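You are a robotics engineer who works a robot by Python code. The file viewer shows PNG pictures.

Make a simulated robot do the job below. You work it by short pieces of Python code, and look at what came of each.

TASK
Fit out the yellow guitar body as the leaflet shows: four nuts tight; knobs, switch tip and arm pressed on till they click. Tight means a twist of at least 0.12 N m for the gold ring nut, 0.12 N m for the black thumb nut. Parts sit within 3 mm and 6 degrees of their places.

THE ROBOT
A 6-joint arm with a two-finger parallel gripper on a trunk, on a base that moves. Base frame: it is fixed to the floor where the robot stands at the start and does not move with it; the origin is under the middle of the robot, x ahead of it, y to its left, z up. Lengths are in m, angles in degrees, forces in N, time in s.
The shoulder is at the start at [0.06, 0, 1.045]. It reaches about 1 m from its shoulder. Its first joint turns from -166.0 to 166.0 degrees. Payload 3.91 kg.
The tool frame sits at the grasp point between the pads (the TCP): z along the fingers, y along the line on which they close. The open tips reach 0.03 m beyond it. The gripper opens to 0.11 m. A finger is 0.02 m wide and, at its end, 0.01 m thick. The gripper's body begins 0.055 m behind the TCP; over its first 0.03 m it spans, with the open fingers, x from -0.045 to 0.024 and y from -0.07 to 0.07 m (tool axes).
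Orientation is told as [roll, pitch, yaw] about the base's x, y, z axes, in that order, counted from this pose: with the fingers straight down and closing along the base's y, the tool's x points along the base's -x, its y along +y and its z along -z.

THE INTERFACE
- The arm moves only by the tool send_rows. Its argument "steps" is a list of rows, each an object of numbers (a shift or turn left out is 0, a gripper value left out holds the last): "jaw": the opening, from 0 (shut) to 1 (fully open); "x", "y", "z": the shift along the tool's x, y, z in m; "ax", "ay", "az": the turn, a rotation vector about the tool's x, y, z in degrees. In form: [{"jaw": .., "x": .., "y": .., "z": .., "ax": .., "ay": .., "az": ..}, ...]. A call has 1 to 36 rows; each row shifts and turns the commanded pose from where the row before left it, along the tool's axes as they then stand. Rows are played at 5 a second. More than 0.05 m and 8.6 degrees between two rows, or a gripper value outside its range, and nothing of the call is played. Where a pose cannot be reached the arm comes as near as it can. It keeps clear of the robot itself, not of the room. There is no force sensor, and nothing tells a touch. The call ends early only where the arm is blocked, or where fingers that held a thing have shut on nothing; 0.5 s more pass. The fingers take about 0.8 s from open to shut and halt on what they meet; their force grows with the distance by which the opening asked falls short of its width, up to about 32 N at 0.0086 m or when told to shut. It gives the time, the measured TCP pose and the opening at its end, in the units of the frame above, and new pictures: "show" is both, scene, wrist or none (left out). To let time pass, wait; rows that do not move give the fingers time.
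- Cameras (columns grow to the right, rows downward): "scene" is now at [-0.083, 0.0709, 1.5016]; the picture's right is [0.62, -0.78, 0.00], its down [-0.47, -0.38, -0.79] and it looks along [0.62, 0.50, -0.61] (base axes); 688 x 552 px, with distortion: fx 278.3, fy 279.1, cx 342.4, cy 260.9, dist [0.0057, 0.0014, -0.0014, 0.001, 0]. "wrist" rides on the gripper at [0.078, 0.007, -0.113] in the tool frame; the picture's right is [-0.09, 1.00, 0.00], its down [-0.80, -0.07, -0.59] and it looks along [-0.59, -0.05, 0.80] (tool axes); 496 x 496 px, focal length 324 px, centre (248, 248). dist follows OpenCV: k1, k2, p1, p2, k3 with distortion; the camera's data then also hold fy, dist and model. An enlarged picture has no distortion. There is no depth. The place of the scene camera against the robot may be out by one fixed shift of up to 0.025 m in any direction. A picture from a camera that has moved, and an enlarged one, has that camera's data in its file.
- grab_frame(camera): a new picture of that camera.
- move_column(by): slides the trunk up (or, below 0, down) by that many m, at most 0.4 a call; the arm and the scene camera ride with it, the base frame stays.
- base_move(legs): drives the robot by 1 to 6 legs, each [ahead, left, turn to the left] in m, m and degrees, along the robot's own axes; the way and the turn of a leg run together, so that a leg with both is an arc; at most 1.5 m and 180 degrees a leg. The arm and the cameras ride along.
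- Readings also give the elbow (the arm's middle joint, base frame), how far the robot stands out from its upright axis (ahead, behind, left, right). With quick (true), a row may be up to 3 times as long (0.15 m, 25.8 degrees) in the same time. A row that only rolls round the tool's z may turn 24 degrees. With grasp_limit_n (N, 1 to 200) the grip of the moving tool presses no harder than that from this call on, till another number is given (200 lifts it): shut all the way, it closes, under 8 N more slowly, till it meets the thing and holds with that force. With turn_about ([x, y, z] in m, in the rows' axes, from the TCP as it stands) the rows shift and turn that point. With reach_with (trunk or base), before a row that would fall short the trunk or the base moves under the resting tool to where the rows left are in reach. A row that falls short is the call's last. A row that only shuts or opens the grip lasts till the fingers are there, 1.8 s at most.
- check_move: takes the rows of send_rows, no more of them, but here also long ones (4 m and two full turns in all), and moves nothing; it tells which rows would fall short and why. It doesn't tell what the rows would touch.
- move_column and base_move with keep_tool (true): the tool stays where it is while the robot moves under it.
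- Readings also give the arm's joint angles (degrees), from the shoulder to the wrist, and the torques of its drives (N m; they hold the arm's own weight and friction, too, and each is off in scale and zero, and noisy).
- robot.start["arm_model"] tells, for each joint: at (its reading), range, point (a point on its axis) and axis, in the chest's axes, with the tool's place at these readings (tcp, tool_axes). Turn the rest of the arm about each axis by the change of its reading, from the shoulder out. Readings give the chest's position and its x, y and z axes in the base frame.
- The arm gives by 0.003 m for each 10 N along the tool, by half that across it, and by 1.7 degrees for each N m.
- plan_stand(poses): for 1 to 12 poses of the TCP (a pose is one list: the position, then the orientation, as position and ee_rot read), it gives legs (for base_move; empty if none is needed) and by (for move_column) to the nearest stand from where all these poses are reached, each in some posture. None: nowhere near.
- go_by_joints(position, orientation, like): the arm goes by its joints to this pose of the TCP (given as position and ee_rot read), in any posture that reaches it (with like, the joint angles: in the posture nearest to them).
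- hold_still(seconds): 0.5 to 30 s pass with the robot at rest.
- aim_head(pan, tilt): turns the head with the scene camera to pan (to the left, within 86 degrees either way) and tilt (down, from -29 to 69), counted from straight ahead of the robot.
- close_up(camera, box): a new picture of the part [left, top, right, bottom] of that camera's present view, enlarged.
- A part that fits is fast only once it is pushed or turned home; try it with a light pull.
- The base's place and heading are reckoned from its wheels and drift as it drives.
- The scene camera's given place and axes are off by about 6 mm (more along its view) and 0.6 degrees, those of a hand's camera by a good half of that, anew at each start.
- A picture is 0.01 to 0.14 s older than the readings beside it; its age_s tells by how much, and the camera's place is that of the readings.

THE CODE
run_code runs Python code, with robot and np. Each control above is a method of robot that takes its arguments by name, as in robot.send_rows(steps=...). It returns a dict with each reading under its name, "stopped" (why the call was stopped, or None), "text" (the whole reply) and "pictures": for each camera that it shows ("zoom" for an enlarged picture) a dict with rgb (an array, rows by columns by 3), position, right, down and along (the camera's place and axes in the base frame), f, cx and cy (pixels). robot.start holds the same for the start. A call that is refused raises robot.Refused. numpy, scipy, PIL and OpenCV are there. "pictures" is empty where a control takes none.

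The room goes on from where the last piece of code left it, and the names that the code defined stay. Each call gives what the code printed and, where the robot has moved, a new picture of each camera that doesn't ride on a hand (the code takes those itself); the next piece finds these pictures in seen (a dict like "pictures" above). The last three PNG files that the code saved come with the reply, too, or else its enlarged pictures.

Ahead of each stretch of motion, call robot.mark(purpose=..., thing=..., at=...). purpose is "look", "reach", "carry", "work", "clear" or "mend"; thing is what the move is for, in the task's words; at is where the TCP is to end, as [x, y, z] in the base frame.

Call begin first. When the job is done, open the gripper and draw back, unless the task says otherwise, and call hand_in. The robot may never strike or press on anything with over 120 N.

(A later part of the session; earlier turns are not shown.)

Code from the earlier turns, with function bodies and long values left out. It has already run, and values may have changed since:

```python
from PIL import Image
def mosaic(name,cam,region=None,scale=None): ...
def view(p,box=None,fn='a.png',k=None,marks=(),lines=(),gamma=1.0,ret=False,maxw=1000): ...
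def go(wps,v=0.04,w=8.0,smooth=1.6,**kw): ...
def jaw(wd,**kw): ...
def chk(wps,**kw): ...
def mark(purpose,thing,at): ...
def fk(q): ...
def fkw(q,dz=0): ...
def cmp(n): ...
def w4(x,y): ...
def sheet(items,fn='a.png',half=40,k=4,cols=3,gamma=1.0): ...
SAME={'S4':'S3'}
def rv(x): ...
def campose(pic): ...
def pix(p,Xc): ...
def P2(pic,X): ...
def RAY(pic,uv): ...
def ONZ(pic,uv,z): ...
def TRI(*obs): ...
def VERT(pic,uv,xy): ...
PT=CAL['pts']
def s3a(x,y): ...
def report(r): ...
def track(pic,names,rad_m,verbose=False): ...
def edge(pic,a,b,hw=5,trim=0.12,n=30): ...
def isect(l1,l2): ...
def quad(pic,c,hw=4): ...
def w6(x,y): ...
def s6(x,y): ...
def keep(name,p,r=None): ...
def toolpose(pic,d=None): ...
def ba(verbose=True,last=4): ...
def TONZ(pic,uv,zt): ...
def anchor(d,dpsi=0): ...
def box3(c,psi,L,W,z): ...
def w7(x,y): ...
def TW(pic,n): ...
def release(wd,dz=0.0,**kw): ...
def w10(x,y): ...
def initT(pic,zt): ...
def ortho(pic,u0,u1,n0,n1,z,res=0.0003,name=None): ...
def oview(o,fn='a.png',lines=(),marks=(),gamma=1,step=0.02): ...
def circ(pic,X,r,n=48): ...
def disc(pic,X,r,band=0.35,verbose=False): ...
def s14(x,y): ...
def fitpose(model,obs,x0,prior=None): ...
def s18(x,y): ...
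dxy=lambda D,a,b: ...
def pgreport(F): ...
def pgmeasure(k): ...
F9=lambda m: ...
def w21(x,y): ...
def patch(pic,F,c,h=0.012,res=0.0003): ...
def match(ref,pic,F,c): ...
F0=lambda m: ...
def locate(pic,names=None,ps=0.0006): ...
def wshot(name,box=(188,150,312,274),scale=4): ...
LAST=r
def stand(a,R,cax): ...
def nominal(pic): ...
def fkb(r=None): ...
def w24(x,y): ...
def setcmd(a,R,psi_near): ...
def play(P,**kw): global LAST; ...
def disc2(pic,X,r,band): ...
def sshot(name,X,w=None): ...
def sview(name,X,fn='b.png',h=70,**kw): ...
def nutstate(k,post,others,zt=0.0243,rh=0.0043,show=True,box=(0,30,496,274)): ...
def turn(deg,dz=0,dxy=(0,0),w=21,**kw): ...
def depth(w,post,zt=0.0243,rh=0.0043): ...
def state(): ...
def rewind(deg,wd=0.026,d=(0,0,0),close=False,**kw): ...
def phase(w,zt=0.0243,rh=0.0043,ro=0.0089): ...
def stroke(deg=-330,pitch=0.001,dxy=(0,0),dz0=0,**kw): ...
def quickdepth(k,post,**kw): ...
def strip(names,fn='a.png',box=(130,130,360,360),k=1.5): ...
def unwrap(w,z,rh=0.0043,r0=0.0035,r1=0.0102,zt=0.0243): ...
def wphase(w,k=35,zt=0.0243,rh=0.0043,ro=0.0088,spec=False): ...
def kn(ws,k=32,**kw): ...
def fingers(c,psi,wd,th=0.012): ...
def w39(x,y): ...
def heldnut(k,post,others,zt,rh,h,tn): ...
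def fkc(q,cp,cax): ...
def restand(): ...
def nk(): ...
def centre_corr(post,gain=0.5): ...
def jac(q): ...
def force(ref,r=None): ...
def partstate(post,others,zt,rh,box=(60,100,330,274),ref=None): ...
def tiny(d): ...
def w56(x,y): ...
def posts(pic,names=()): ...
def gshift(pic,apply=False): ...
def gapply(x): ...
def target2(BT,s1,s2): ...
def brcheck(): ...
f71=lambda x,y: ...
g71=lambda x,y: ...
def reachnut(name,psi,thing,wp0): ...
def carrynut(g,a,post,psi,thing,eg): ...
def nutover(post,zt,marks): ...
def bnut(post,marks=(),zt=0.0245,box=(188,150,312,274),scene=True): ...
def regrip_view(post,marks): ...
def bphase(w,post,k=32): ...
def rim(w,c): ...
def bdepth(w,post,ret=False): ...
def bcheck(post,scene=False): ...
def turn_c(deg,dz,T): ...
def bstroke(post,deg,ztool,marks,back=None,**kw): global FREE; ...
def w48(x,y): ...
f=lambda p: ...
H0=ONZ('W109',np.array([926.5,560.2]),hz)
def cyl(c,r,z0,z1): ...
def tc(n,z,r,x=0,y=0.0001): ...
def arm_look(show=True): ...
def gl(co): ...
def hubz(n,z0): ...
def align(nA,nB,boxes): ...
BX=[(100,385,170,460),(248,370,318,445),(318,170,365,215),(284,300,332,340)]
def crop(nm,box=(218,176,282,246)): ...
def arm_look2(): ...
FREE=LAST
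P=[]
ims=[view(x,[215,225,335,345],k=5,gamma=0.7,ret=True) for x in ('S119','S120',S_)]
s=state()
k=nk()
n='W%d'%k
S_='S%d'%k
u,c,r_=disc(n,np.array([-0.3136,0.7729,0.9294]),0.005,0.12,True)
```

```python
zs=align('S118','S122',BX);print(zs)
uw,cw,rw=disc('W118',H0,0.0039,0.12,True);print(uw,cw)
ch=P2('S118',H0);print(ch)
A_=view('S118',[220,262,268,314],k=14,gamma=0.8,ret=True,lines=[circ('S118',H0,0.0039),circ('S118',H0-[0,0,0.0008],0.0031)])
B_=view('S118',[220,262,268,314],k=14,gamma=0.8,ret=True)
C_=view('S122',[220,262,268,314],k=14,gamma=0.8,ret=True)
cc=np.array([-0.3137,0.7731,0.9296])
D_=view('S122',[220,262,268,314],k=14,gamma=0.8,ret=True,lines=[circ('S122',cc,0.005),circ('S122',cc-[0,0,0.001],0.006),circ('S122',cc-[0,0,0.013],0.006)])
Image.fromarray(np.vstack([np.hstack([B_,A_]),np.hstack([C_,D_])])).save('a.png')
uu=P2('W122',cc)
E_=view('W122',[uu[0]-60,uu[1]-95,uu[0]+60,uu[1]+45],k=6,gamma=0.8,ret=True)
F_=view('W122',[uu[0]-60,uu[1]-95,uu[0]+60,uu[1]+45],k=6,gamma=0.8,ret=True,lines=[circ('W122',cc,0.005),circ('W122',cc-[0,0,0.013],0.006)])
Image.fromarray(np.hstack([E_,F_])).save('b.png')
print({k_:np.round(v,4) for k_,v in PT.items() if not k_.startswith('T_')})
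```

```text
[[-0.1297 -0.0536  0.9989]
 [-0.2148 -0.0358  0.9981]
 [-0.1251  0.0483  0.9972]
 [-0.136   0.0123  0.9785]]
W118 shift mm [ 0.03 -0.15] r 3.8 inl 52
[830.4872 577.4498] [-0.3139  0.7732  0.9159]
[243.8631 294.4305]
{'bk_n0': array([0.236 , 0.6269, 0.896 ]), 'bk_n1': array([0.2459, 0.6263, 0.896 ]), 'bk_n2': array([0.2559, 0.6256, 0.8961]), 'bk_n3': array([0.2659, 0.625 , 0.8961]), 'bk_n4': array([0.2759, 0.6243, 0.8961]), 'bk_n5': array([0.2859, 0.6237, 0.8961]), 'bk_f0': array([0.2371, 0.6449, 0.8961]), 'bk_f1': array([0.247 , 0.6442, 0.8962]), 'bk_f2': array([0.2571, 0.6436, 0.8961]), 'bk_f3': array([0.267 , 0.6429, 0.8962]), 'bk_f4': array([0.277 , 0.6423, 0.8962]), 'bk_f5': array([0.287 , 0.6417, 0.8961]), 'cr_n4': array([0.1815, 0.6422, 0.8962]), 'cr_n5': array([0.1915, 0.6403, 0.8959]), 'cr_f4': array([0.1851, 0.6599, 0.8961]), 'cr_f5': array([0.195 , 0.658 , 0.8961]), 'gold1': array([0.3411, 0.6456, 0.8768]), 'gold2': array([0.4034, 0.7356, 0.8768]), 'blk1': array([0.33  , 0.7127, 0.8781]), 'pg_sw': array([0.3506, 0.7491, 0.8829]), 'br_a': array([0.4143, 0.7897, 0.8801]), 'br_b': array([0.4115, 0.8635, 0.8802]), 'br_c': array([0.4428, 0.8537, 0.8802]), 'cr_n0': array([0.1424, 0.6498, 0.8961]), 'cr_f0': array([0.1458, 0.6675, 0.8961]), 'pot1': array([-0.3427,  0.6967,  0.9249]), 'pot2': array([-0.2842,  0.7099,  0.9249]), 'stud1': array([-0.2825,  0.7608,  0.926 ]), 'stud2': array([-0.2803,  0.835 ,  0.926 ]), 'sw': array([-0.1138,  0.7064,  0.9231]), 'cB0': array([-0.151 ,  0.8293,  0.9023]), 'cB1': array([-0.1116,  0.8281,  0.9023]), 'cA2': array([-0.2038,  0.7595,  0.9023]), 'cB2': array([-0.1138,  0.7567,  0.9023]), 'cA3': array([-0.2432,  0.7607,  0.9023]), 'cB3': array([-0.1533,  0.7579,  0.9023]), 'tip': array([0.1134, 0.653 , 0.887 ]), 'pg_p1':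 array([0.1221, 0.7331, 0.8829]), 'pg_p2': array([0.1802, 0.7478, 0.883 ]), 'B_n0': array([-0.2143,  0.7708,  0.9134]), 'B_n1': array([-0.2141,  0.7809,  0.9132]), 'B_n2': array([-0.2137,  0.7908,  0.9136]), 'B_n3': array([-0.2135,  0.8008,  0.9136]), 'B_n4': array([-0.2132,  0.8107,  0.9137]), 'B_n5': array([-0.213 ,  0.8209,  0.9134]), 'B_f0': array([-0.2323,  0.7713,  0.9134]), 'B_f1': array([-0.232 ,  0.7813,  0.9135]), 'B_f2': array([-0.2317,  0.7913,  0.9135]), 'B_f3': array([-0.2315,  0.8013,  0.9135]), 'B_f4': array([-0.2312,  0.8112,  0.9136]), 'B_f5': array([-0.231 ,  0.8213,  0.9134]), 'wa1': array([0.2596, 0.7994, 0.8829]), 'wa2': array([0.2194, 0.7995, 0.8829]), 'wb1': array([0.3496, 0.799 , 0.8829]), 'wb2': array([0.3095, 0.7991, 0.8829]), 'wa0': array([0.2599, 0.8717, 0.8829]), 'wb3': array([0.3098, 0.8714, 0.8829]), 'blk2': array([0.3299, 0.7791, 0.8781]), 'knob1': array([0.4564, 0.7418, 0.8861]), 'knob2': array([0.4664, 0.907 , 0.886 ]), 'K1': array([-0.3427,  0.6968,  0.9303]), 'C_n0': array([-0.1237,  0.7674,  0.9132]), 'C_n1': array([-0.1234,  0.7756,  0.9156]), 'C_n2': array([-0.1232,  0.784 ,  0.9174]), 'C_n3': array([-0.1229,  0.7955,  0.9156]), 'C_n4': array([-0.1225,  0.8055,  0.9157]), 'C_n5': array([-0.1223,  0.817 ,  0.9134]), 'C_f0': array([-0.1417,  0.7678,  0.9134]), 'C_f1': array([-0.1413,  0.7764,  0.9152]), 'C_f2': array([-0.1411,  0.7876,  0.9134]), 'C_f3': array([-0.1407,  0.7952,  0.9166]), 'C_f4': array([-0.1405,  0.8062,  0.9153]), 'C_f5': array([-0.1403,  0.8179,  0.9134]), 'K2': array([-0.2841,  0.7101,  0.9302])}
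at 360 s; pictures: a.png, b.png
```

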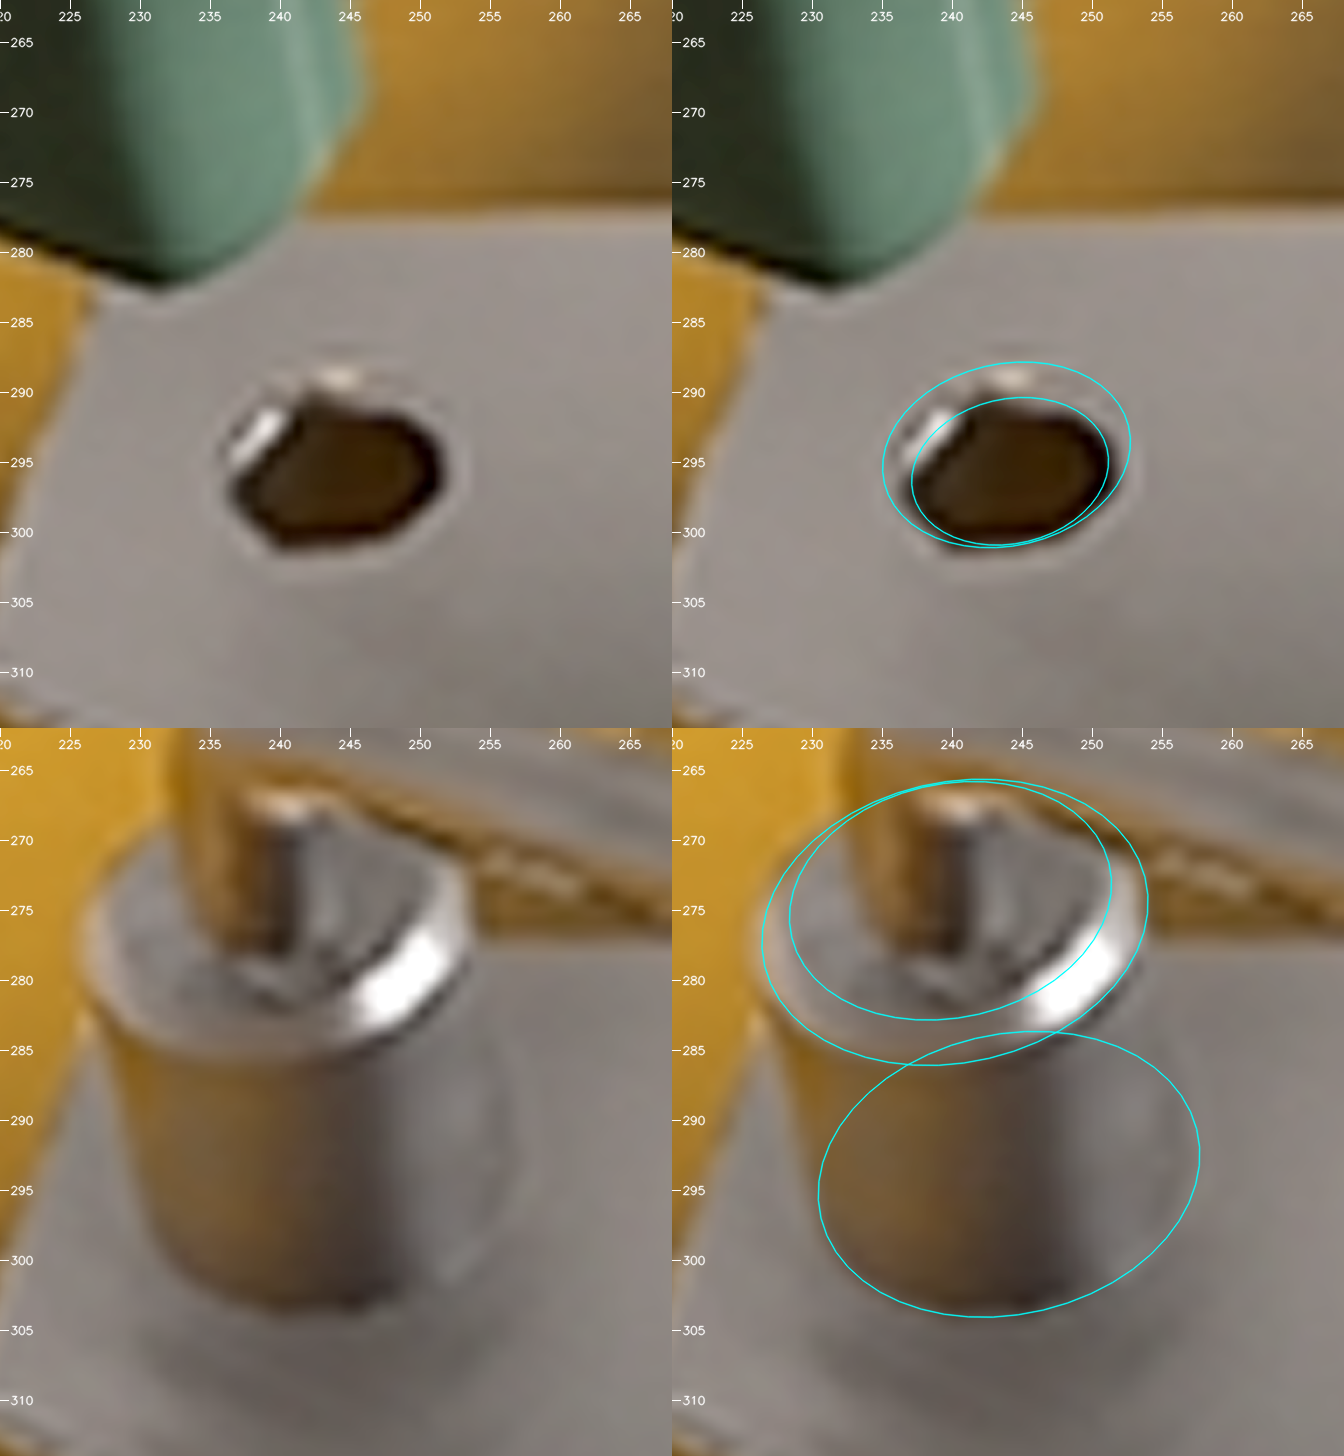

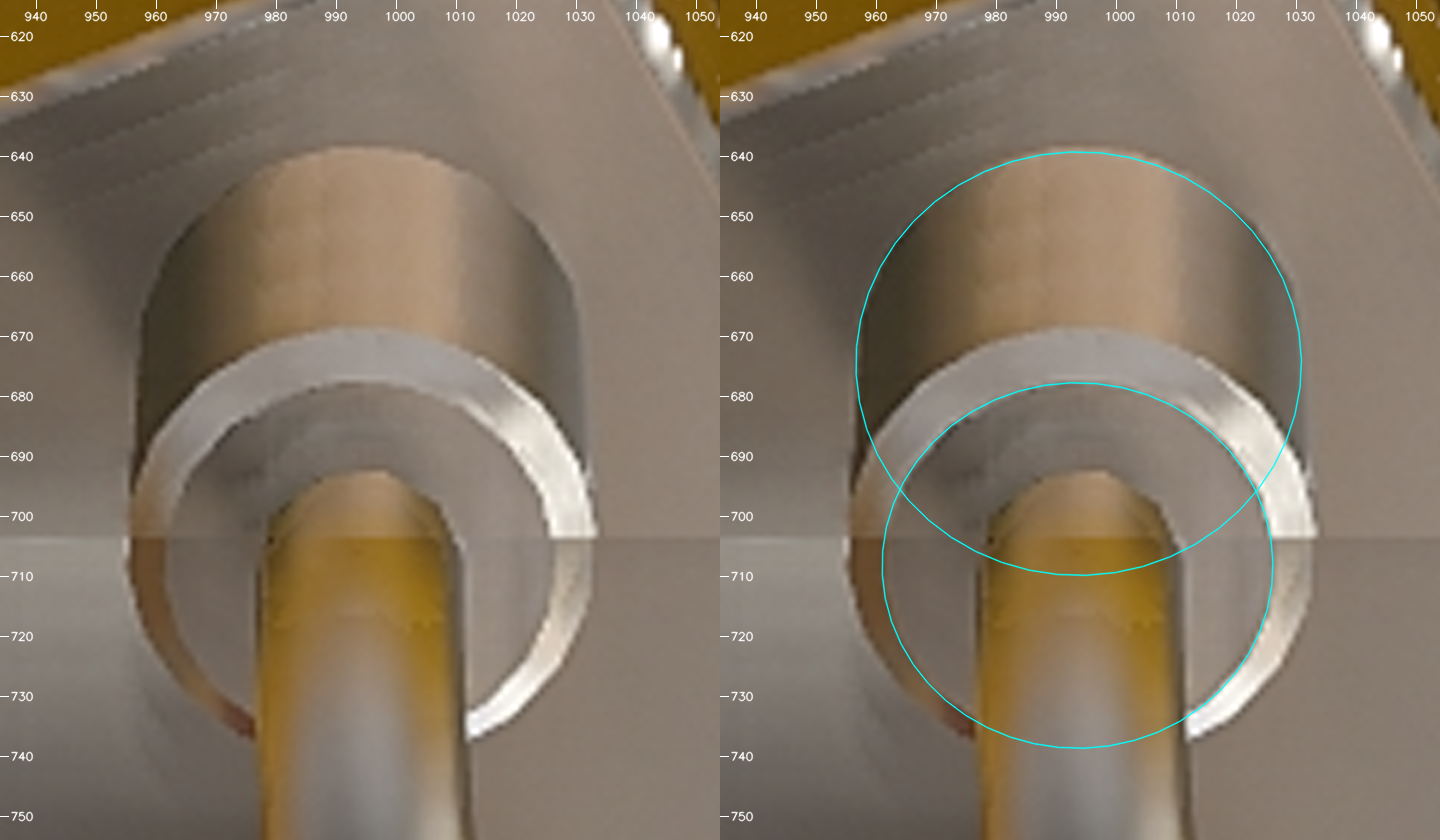

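```python
bh=np.array([0.3763,0.7008,0.881])
uw,cw,rw=disc('W112',bh,0.0032,0.3,True);print(uw,cw,rw)
def cropS(nm,X,h=48,k=7,lines=(),marks=()):
    c=P2(nm,X);return view(nm,[c[0]-h,c[1]-h,c[0]+h,c[1]+h],k=k,gamma=0.8,ret=True,lines=lines,marks=marks)[:660,:660]
ht=np.array([0.3763,0.7008,0.8947])
Image.fromarray(np.vstack([np.hstack([cropS('S112',bh,lines=[circ('S112',cw,rw)]),cropS('S108',bh,lines=[circ('S108',ht,0.005),circ('S108',ht-[0,0,0.013],0.006)])]),np.hstack([cropS('W112',bh,110,3,lines=[circ('W112',cw,rw)]),cropS('W110',bh,110,3,lines=[circ('W110',cw,0.006)])])])).save('a.png')
print(P2('S112',bh),P2('S108',bh),P2('S108',ht))
```

```text
W112 shift mm [-0.58  0.29] r 3.0 inl 49
[470.9379 280.2095] [0.3757 0.7011 0.881 ] 0.0029953079439355226
[113.9346 319.1085] [172.2494 278.6143] [191.6086 260.2272]
at 360 s; pictures: a.png
```

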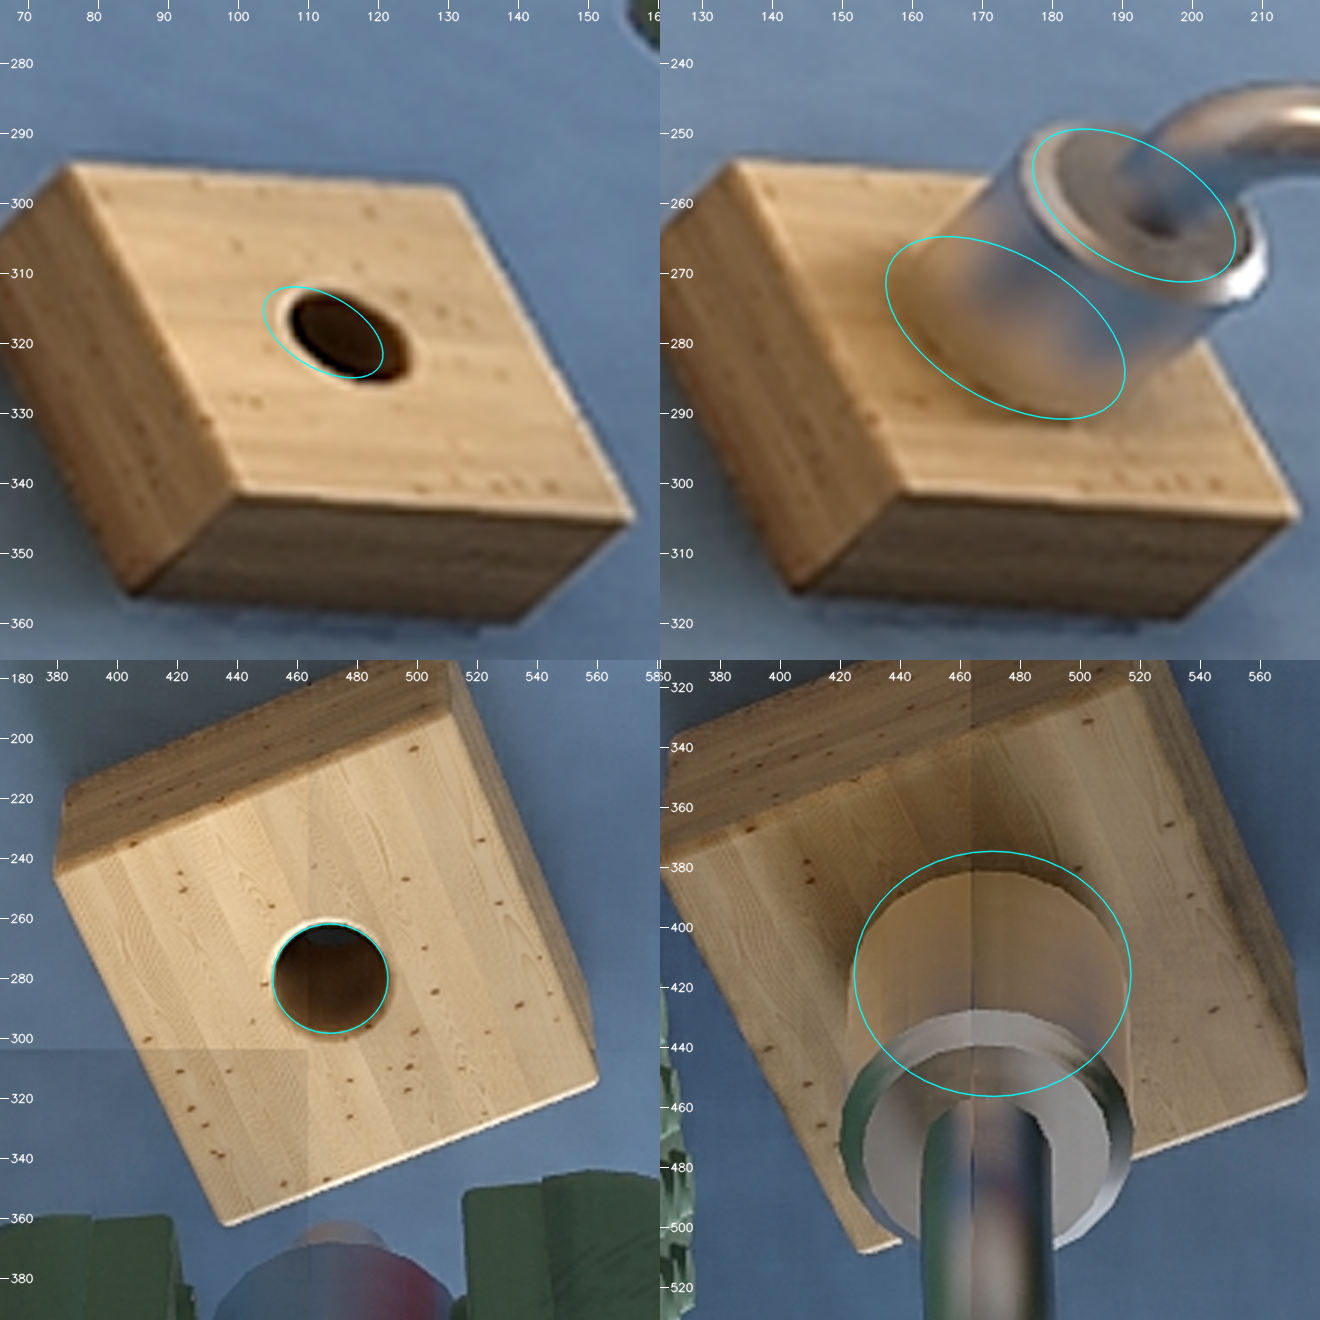

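```python
mark('clear','tremolo arm',[-0.05,0.68,1.09])
go([(-0.29,0.765,1.04,None,0.08,0.035),(-0.05,0.68,1.09,None,0.11,0.045)])
k=nk();S_='S%d'%k;mosaic(S_,'scene',[232,225,422,345]);SAME[S_]='S24'
view(S_,None,'a.png',gamma=0.85)
mosaic('leaf2','scene',[425,148,605,262])
view('leaf2',None,'b.png',gamma=0.9)
print(gshift(S_))
```

```text
t=362.5 stop=None cmd=[-0.05  0.68  1.09] psi=-19.2 fk-cmd=[-2.4  2.9 -4.3] rot=[0.22 0.17 0.07] read-cmd=[ 1.4  4.4 -3.7] grip=0.1081 chestz=1.0459
   q=[-99.2, 19.9, 0.0, 91.1, -0.1, 68.8, 139.0] tq=[-0.28, -13.31, 0.03, -8.46, -1.06, 0.08, -0.04]
S123 25 shift mm [ 0.13 -0.06] deg 0.064 rms 0.27
[ 0.0001 -0.0001  0.0011]
at 363 s; pictures: scene, a.png, b.png
```

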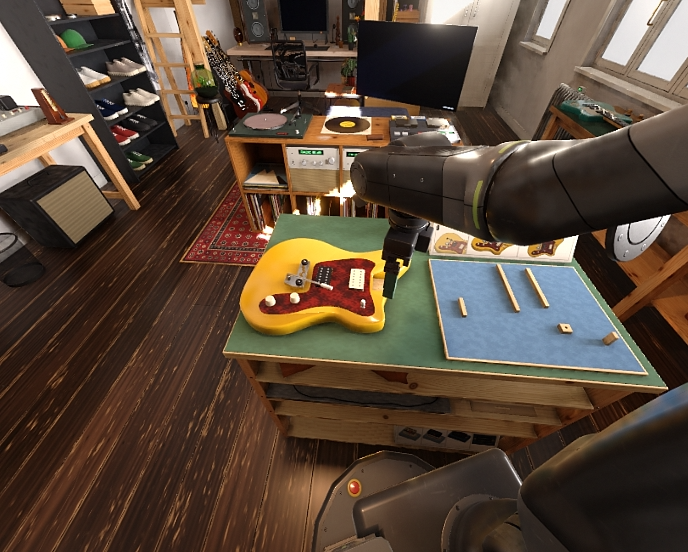

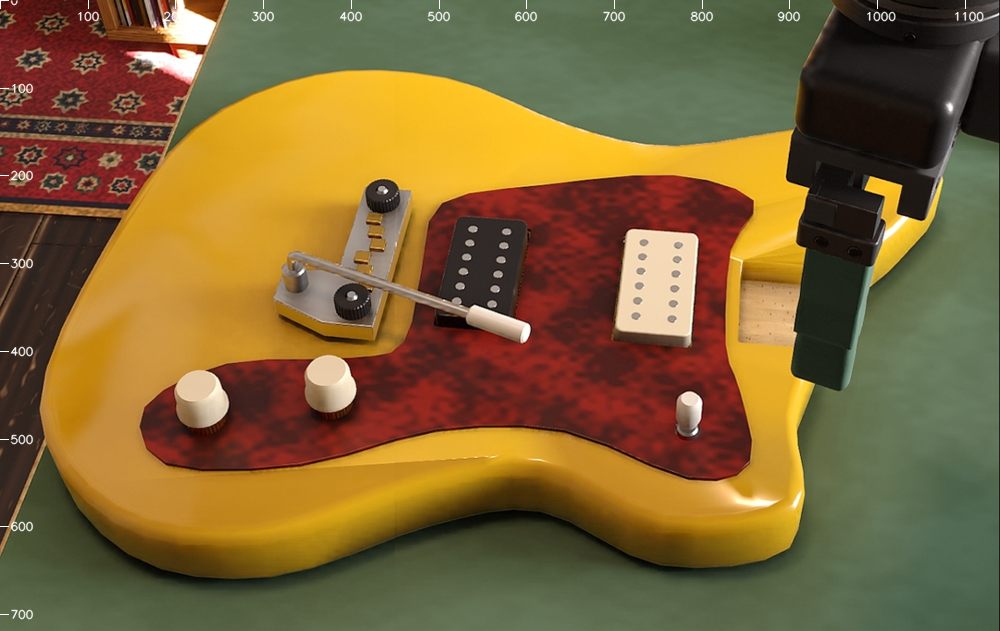

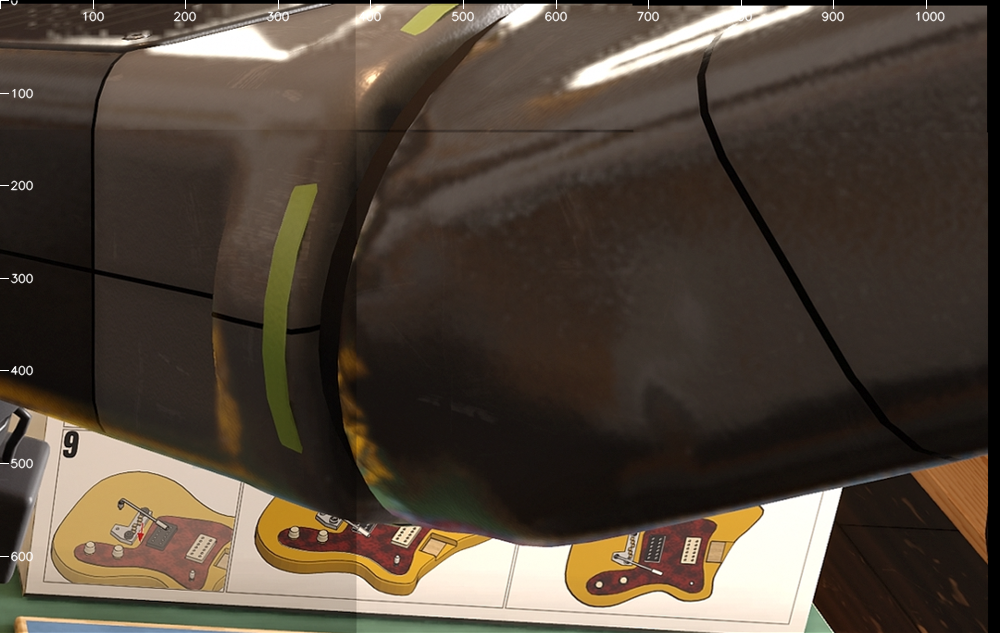

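```python
k=nk();S_='S%d'%k;sshot(S_,H0+[0.05,-0.015,0.015])
print(align('S122',S_,BX+[(470,328,514,364),(224,255,262,308)]))
e=ONZ('S122',np.array([504.3,351.0]),0.9077-0.8947+0.9296);print(e,np.linalg.norm(e[:2]-cc[:2]),'dir rel body',np.degrees(np.arctan2(e[1]-cc[1],e[0]-cc[0]))+1.72)
```

```text
[[-1.6557 -0.2469  0.9798]
 [-1.8591 -0.2826  0.9865]
 [-1.5503  0.1019  0.9947]
 [-1.6025 -0.3875  0.9121]
 [-2.0864 -0.2639  0.9966]
 [-1.3232 -0.3331  0.9063]]
[-0.192   0.7285  0.9426] 0.1295789221484476 dir rel body -18.391156256417243
at 363 s; pictures: 1116_zoom.png
```

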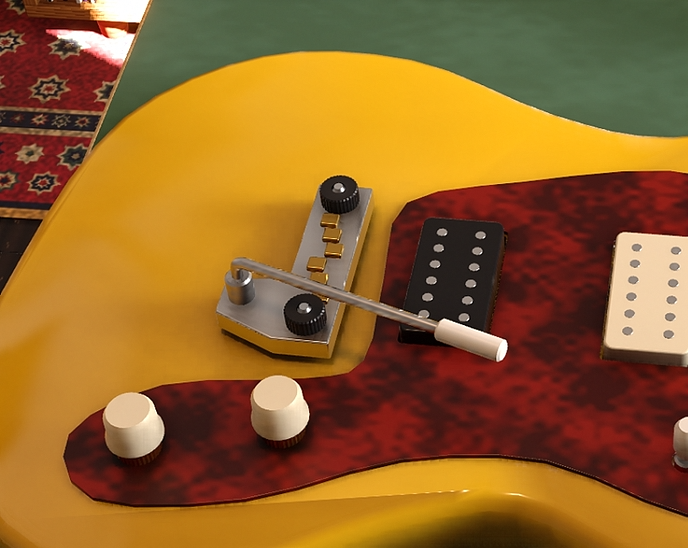

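Request:
hand_in()

```text
Handed in.
```

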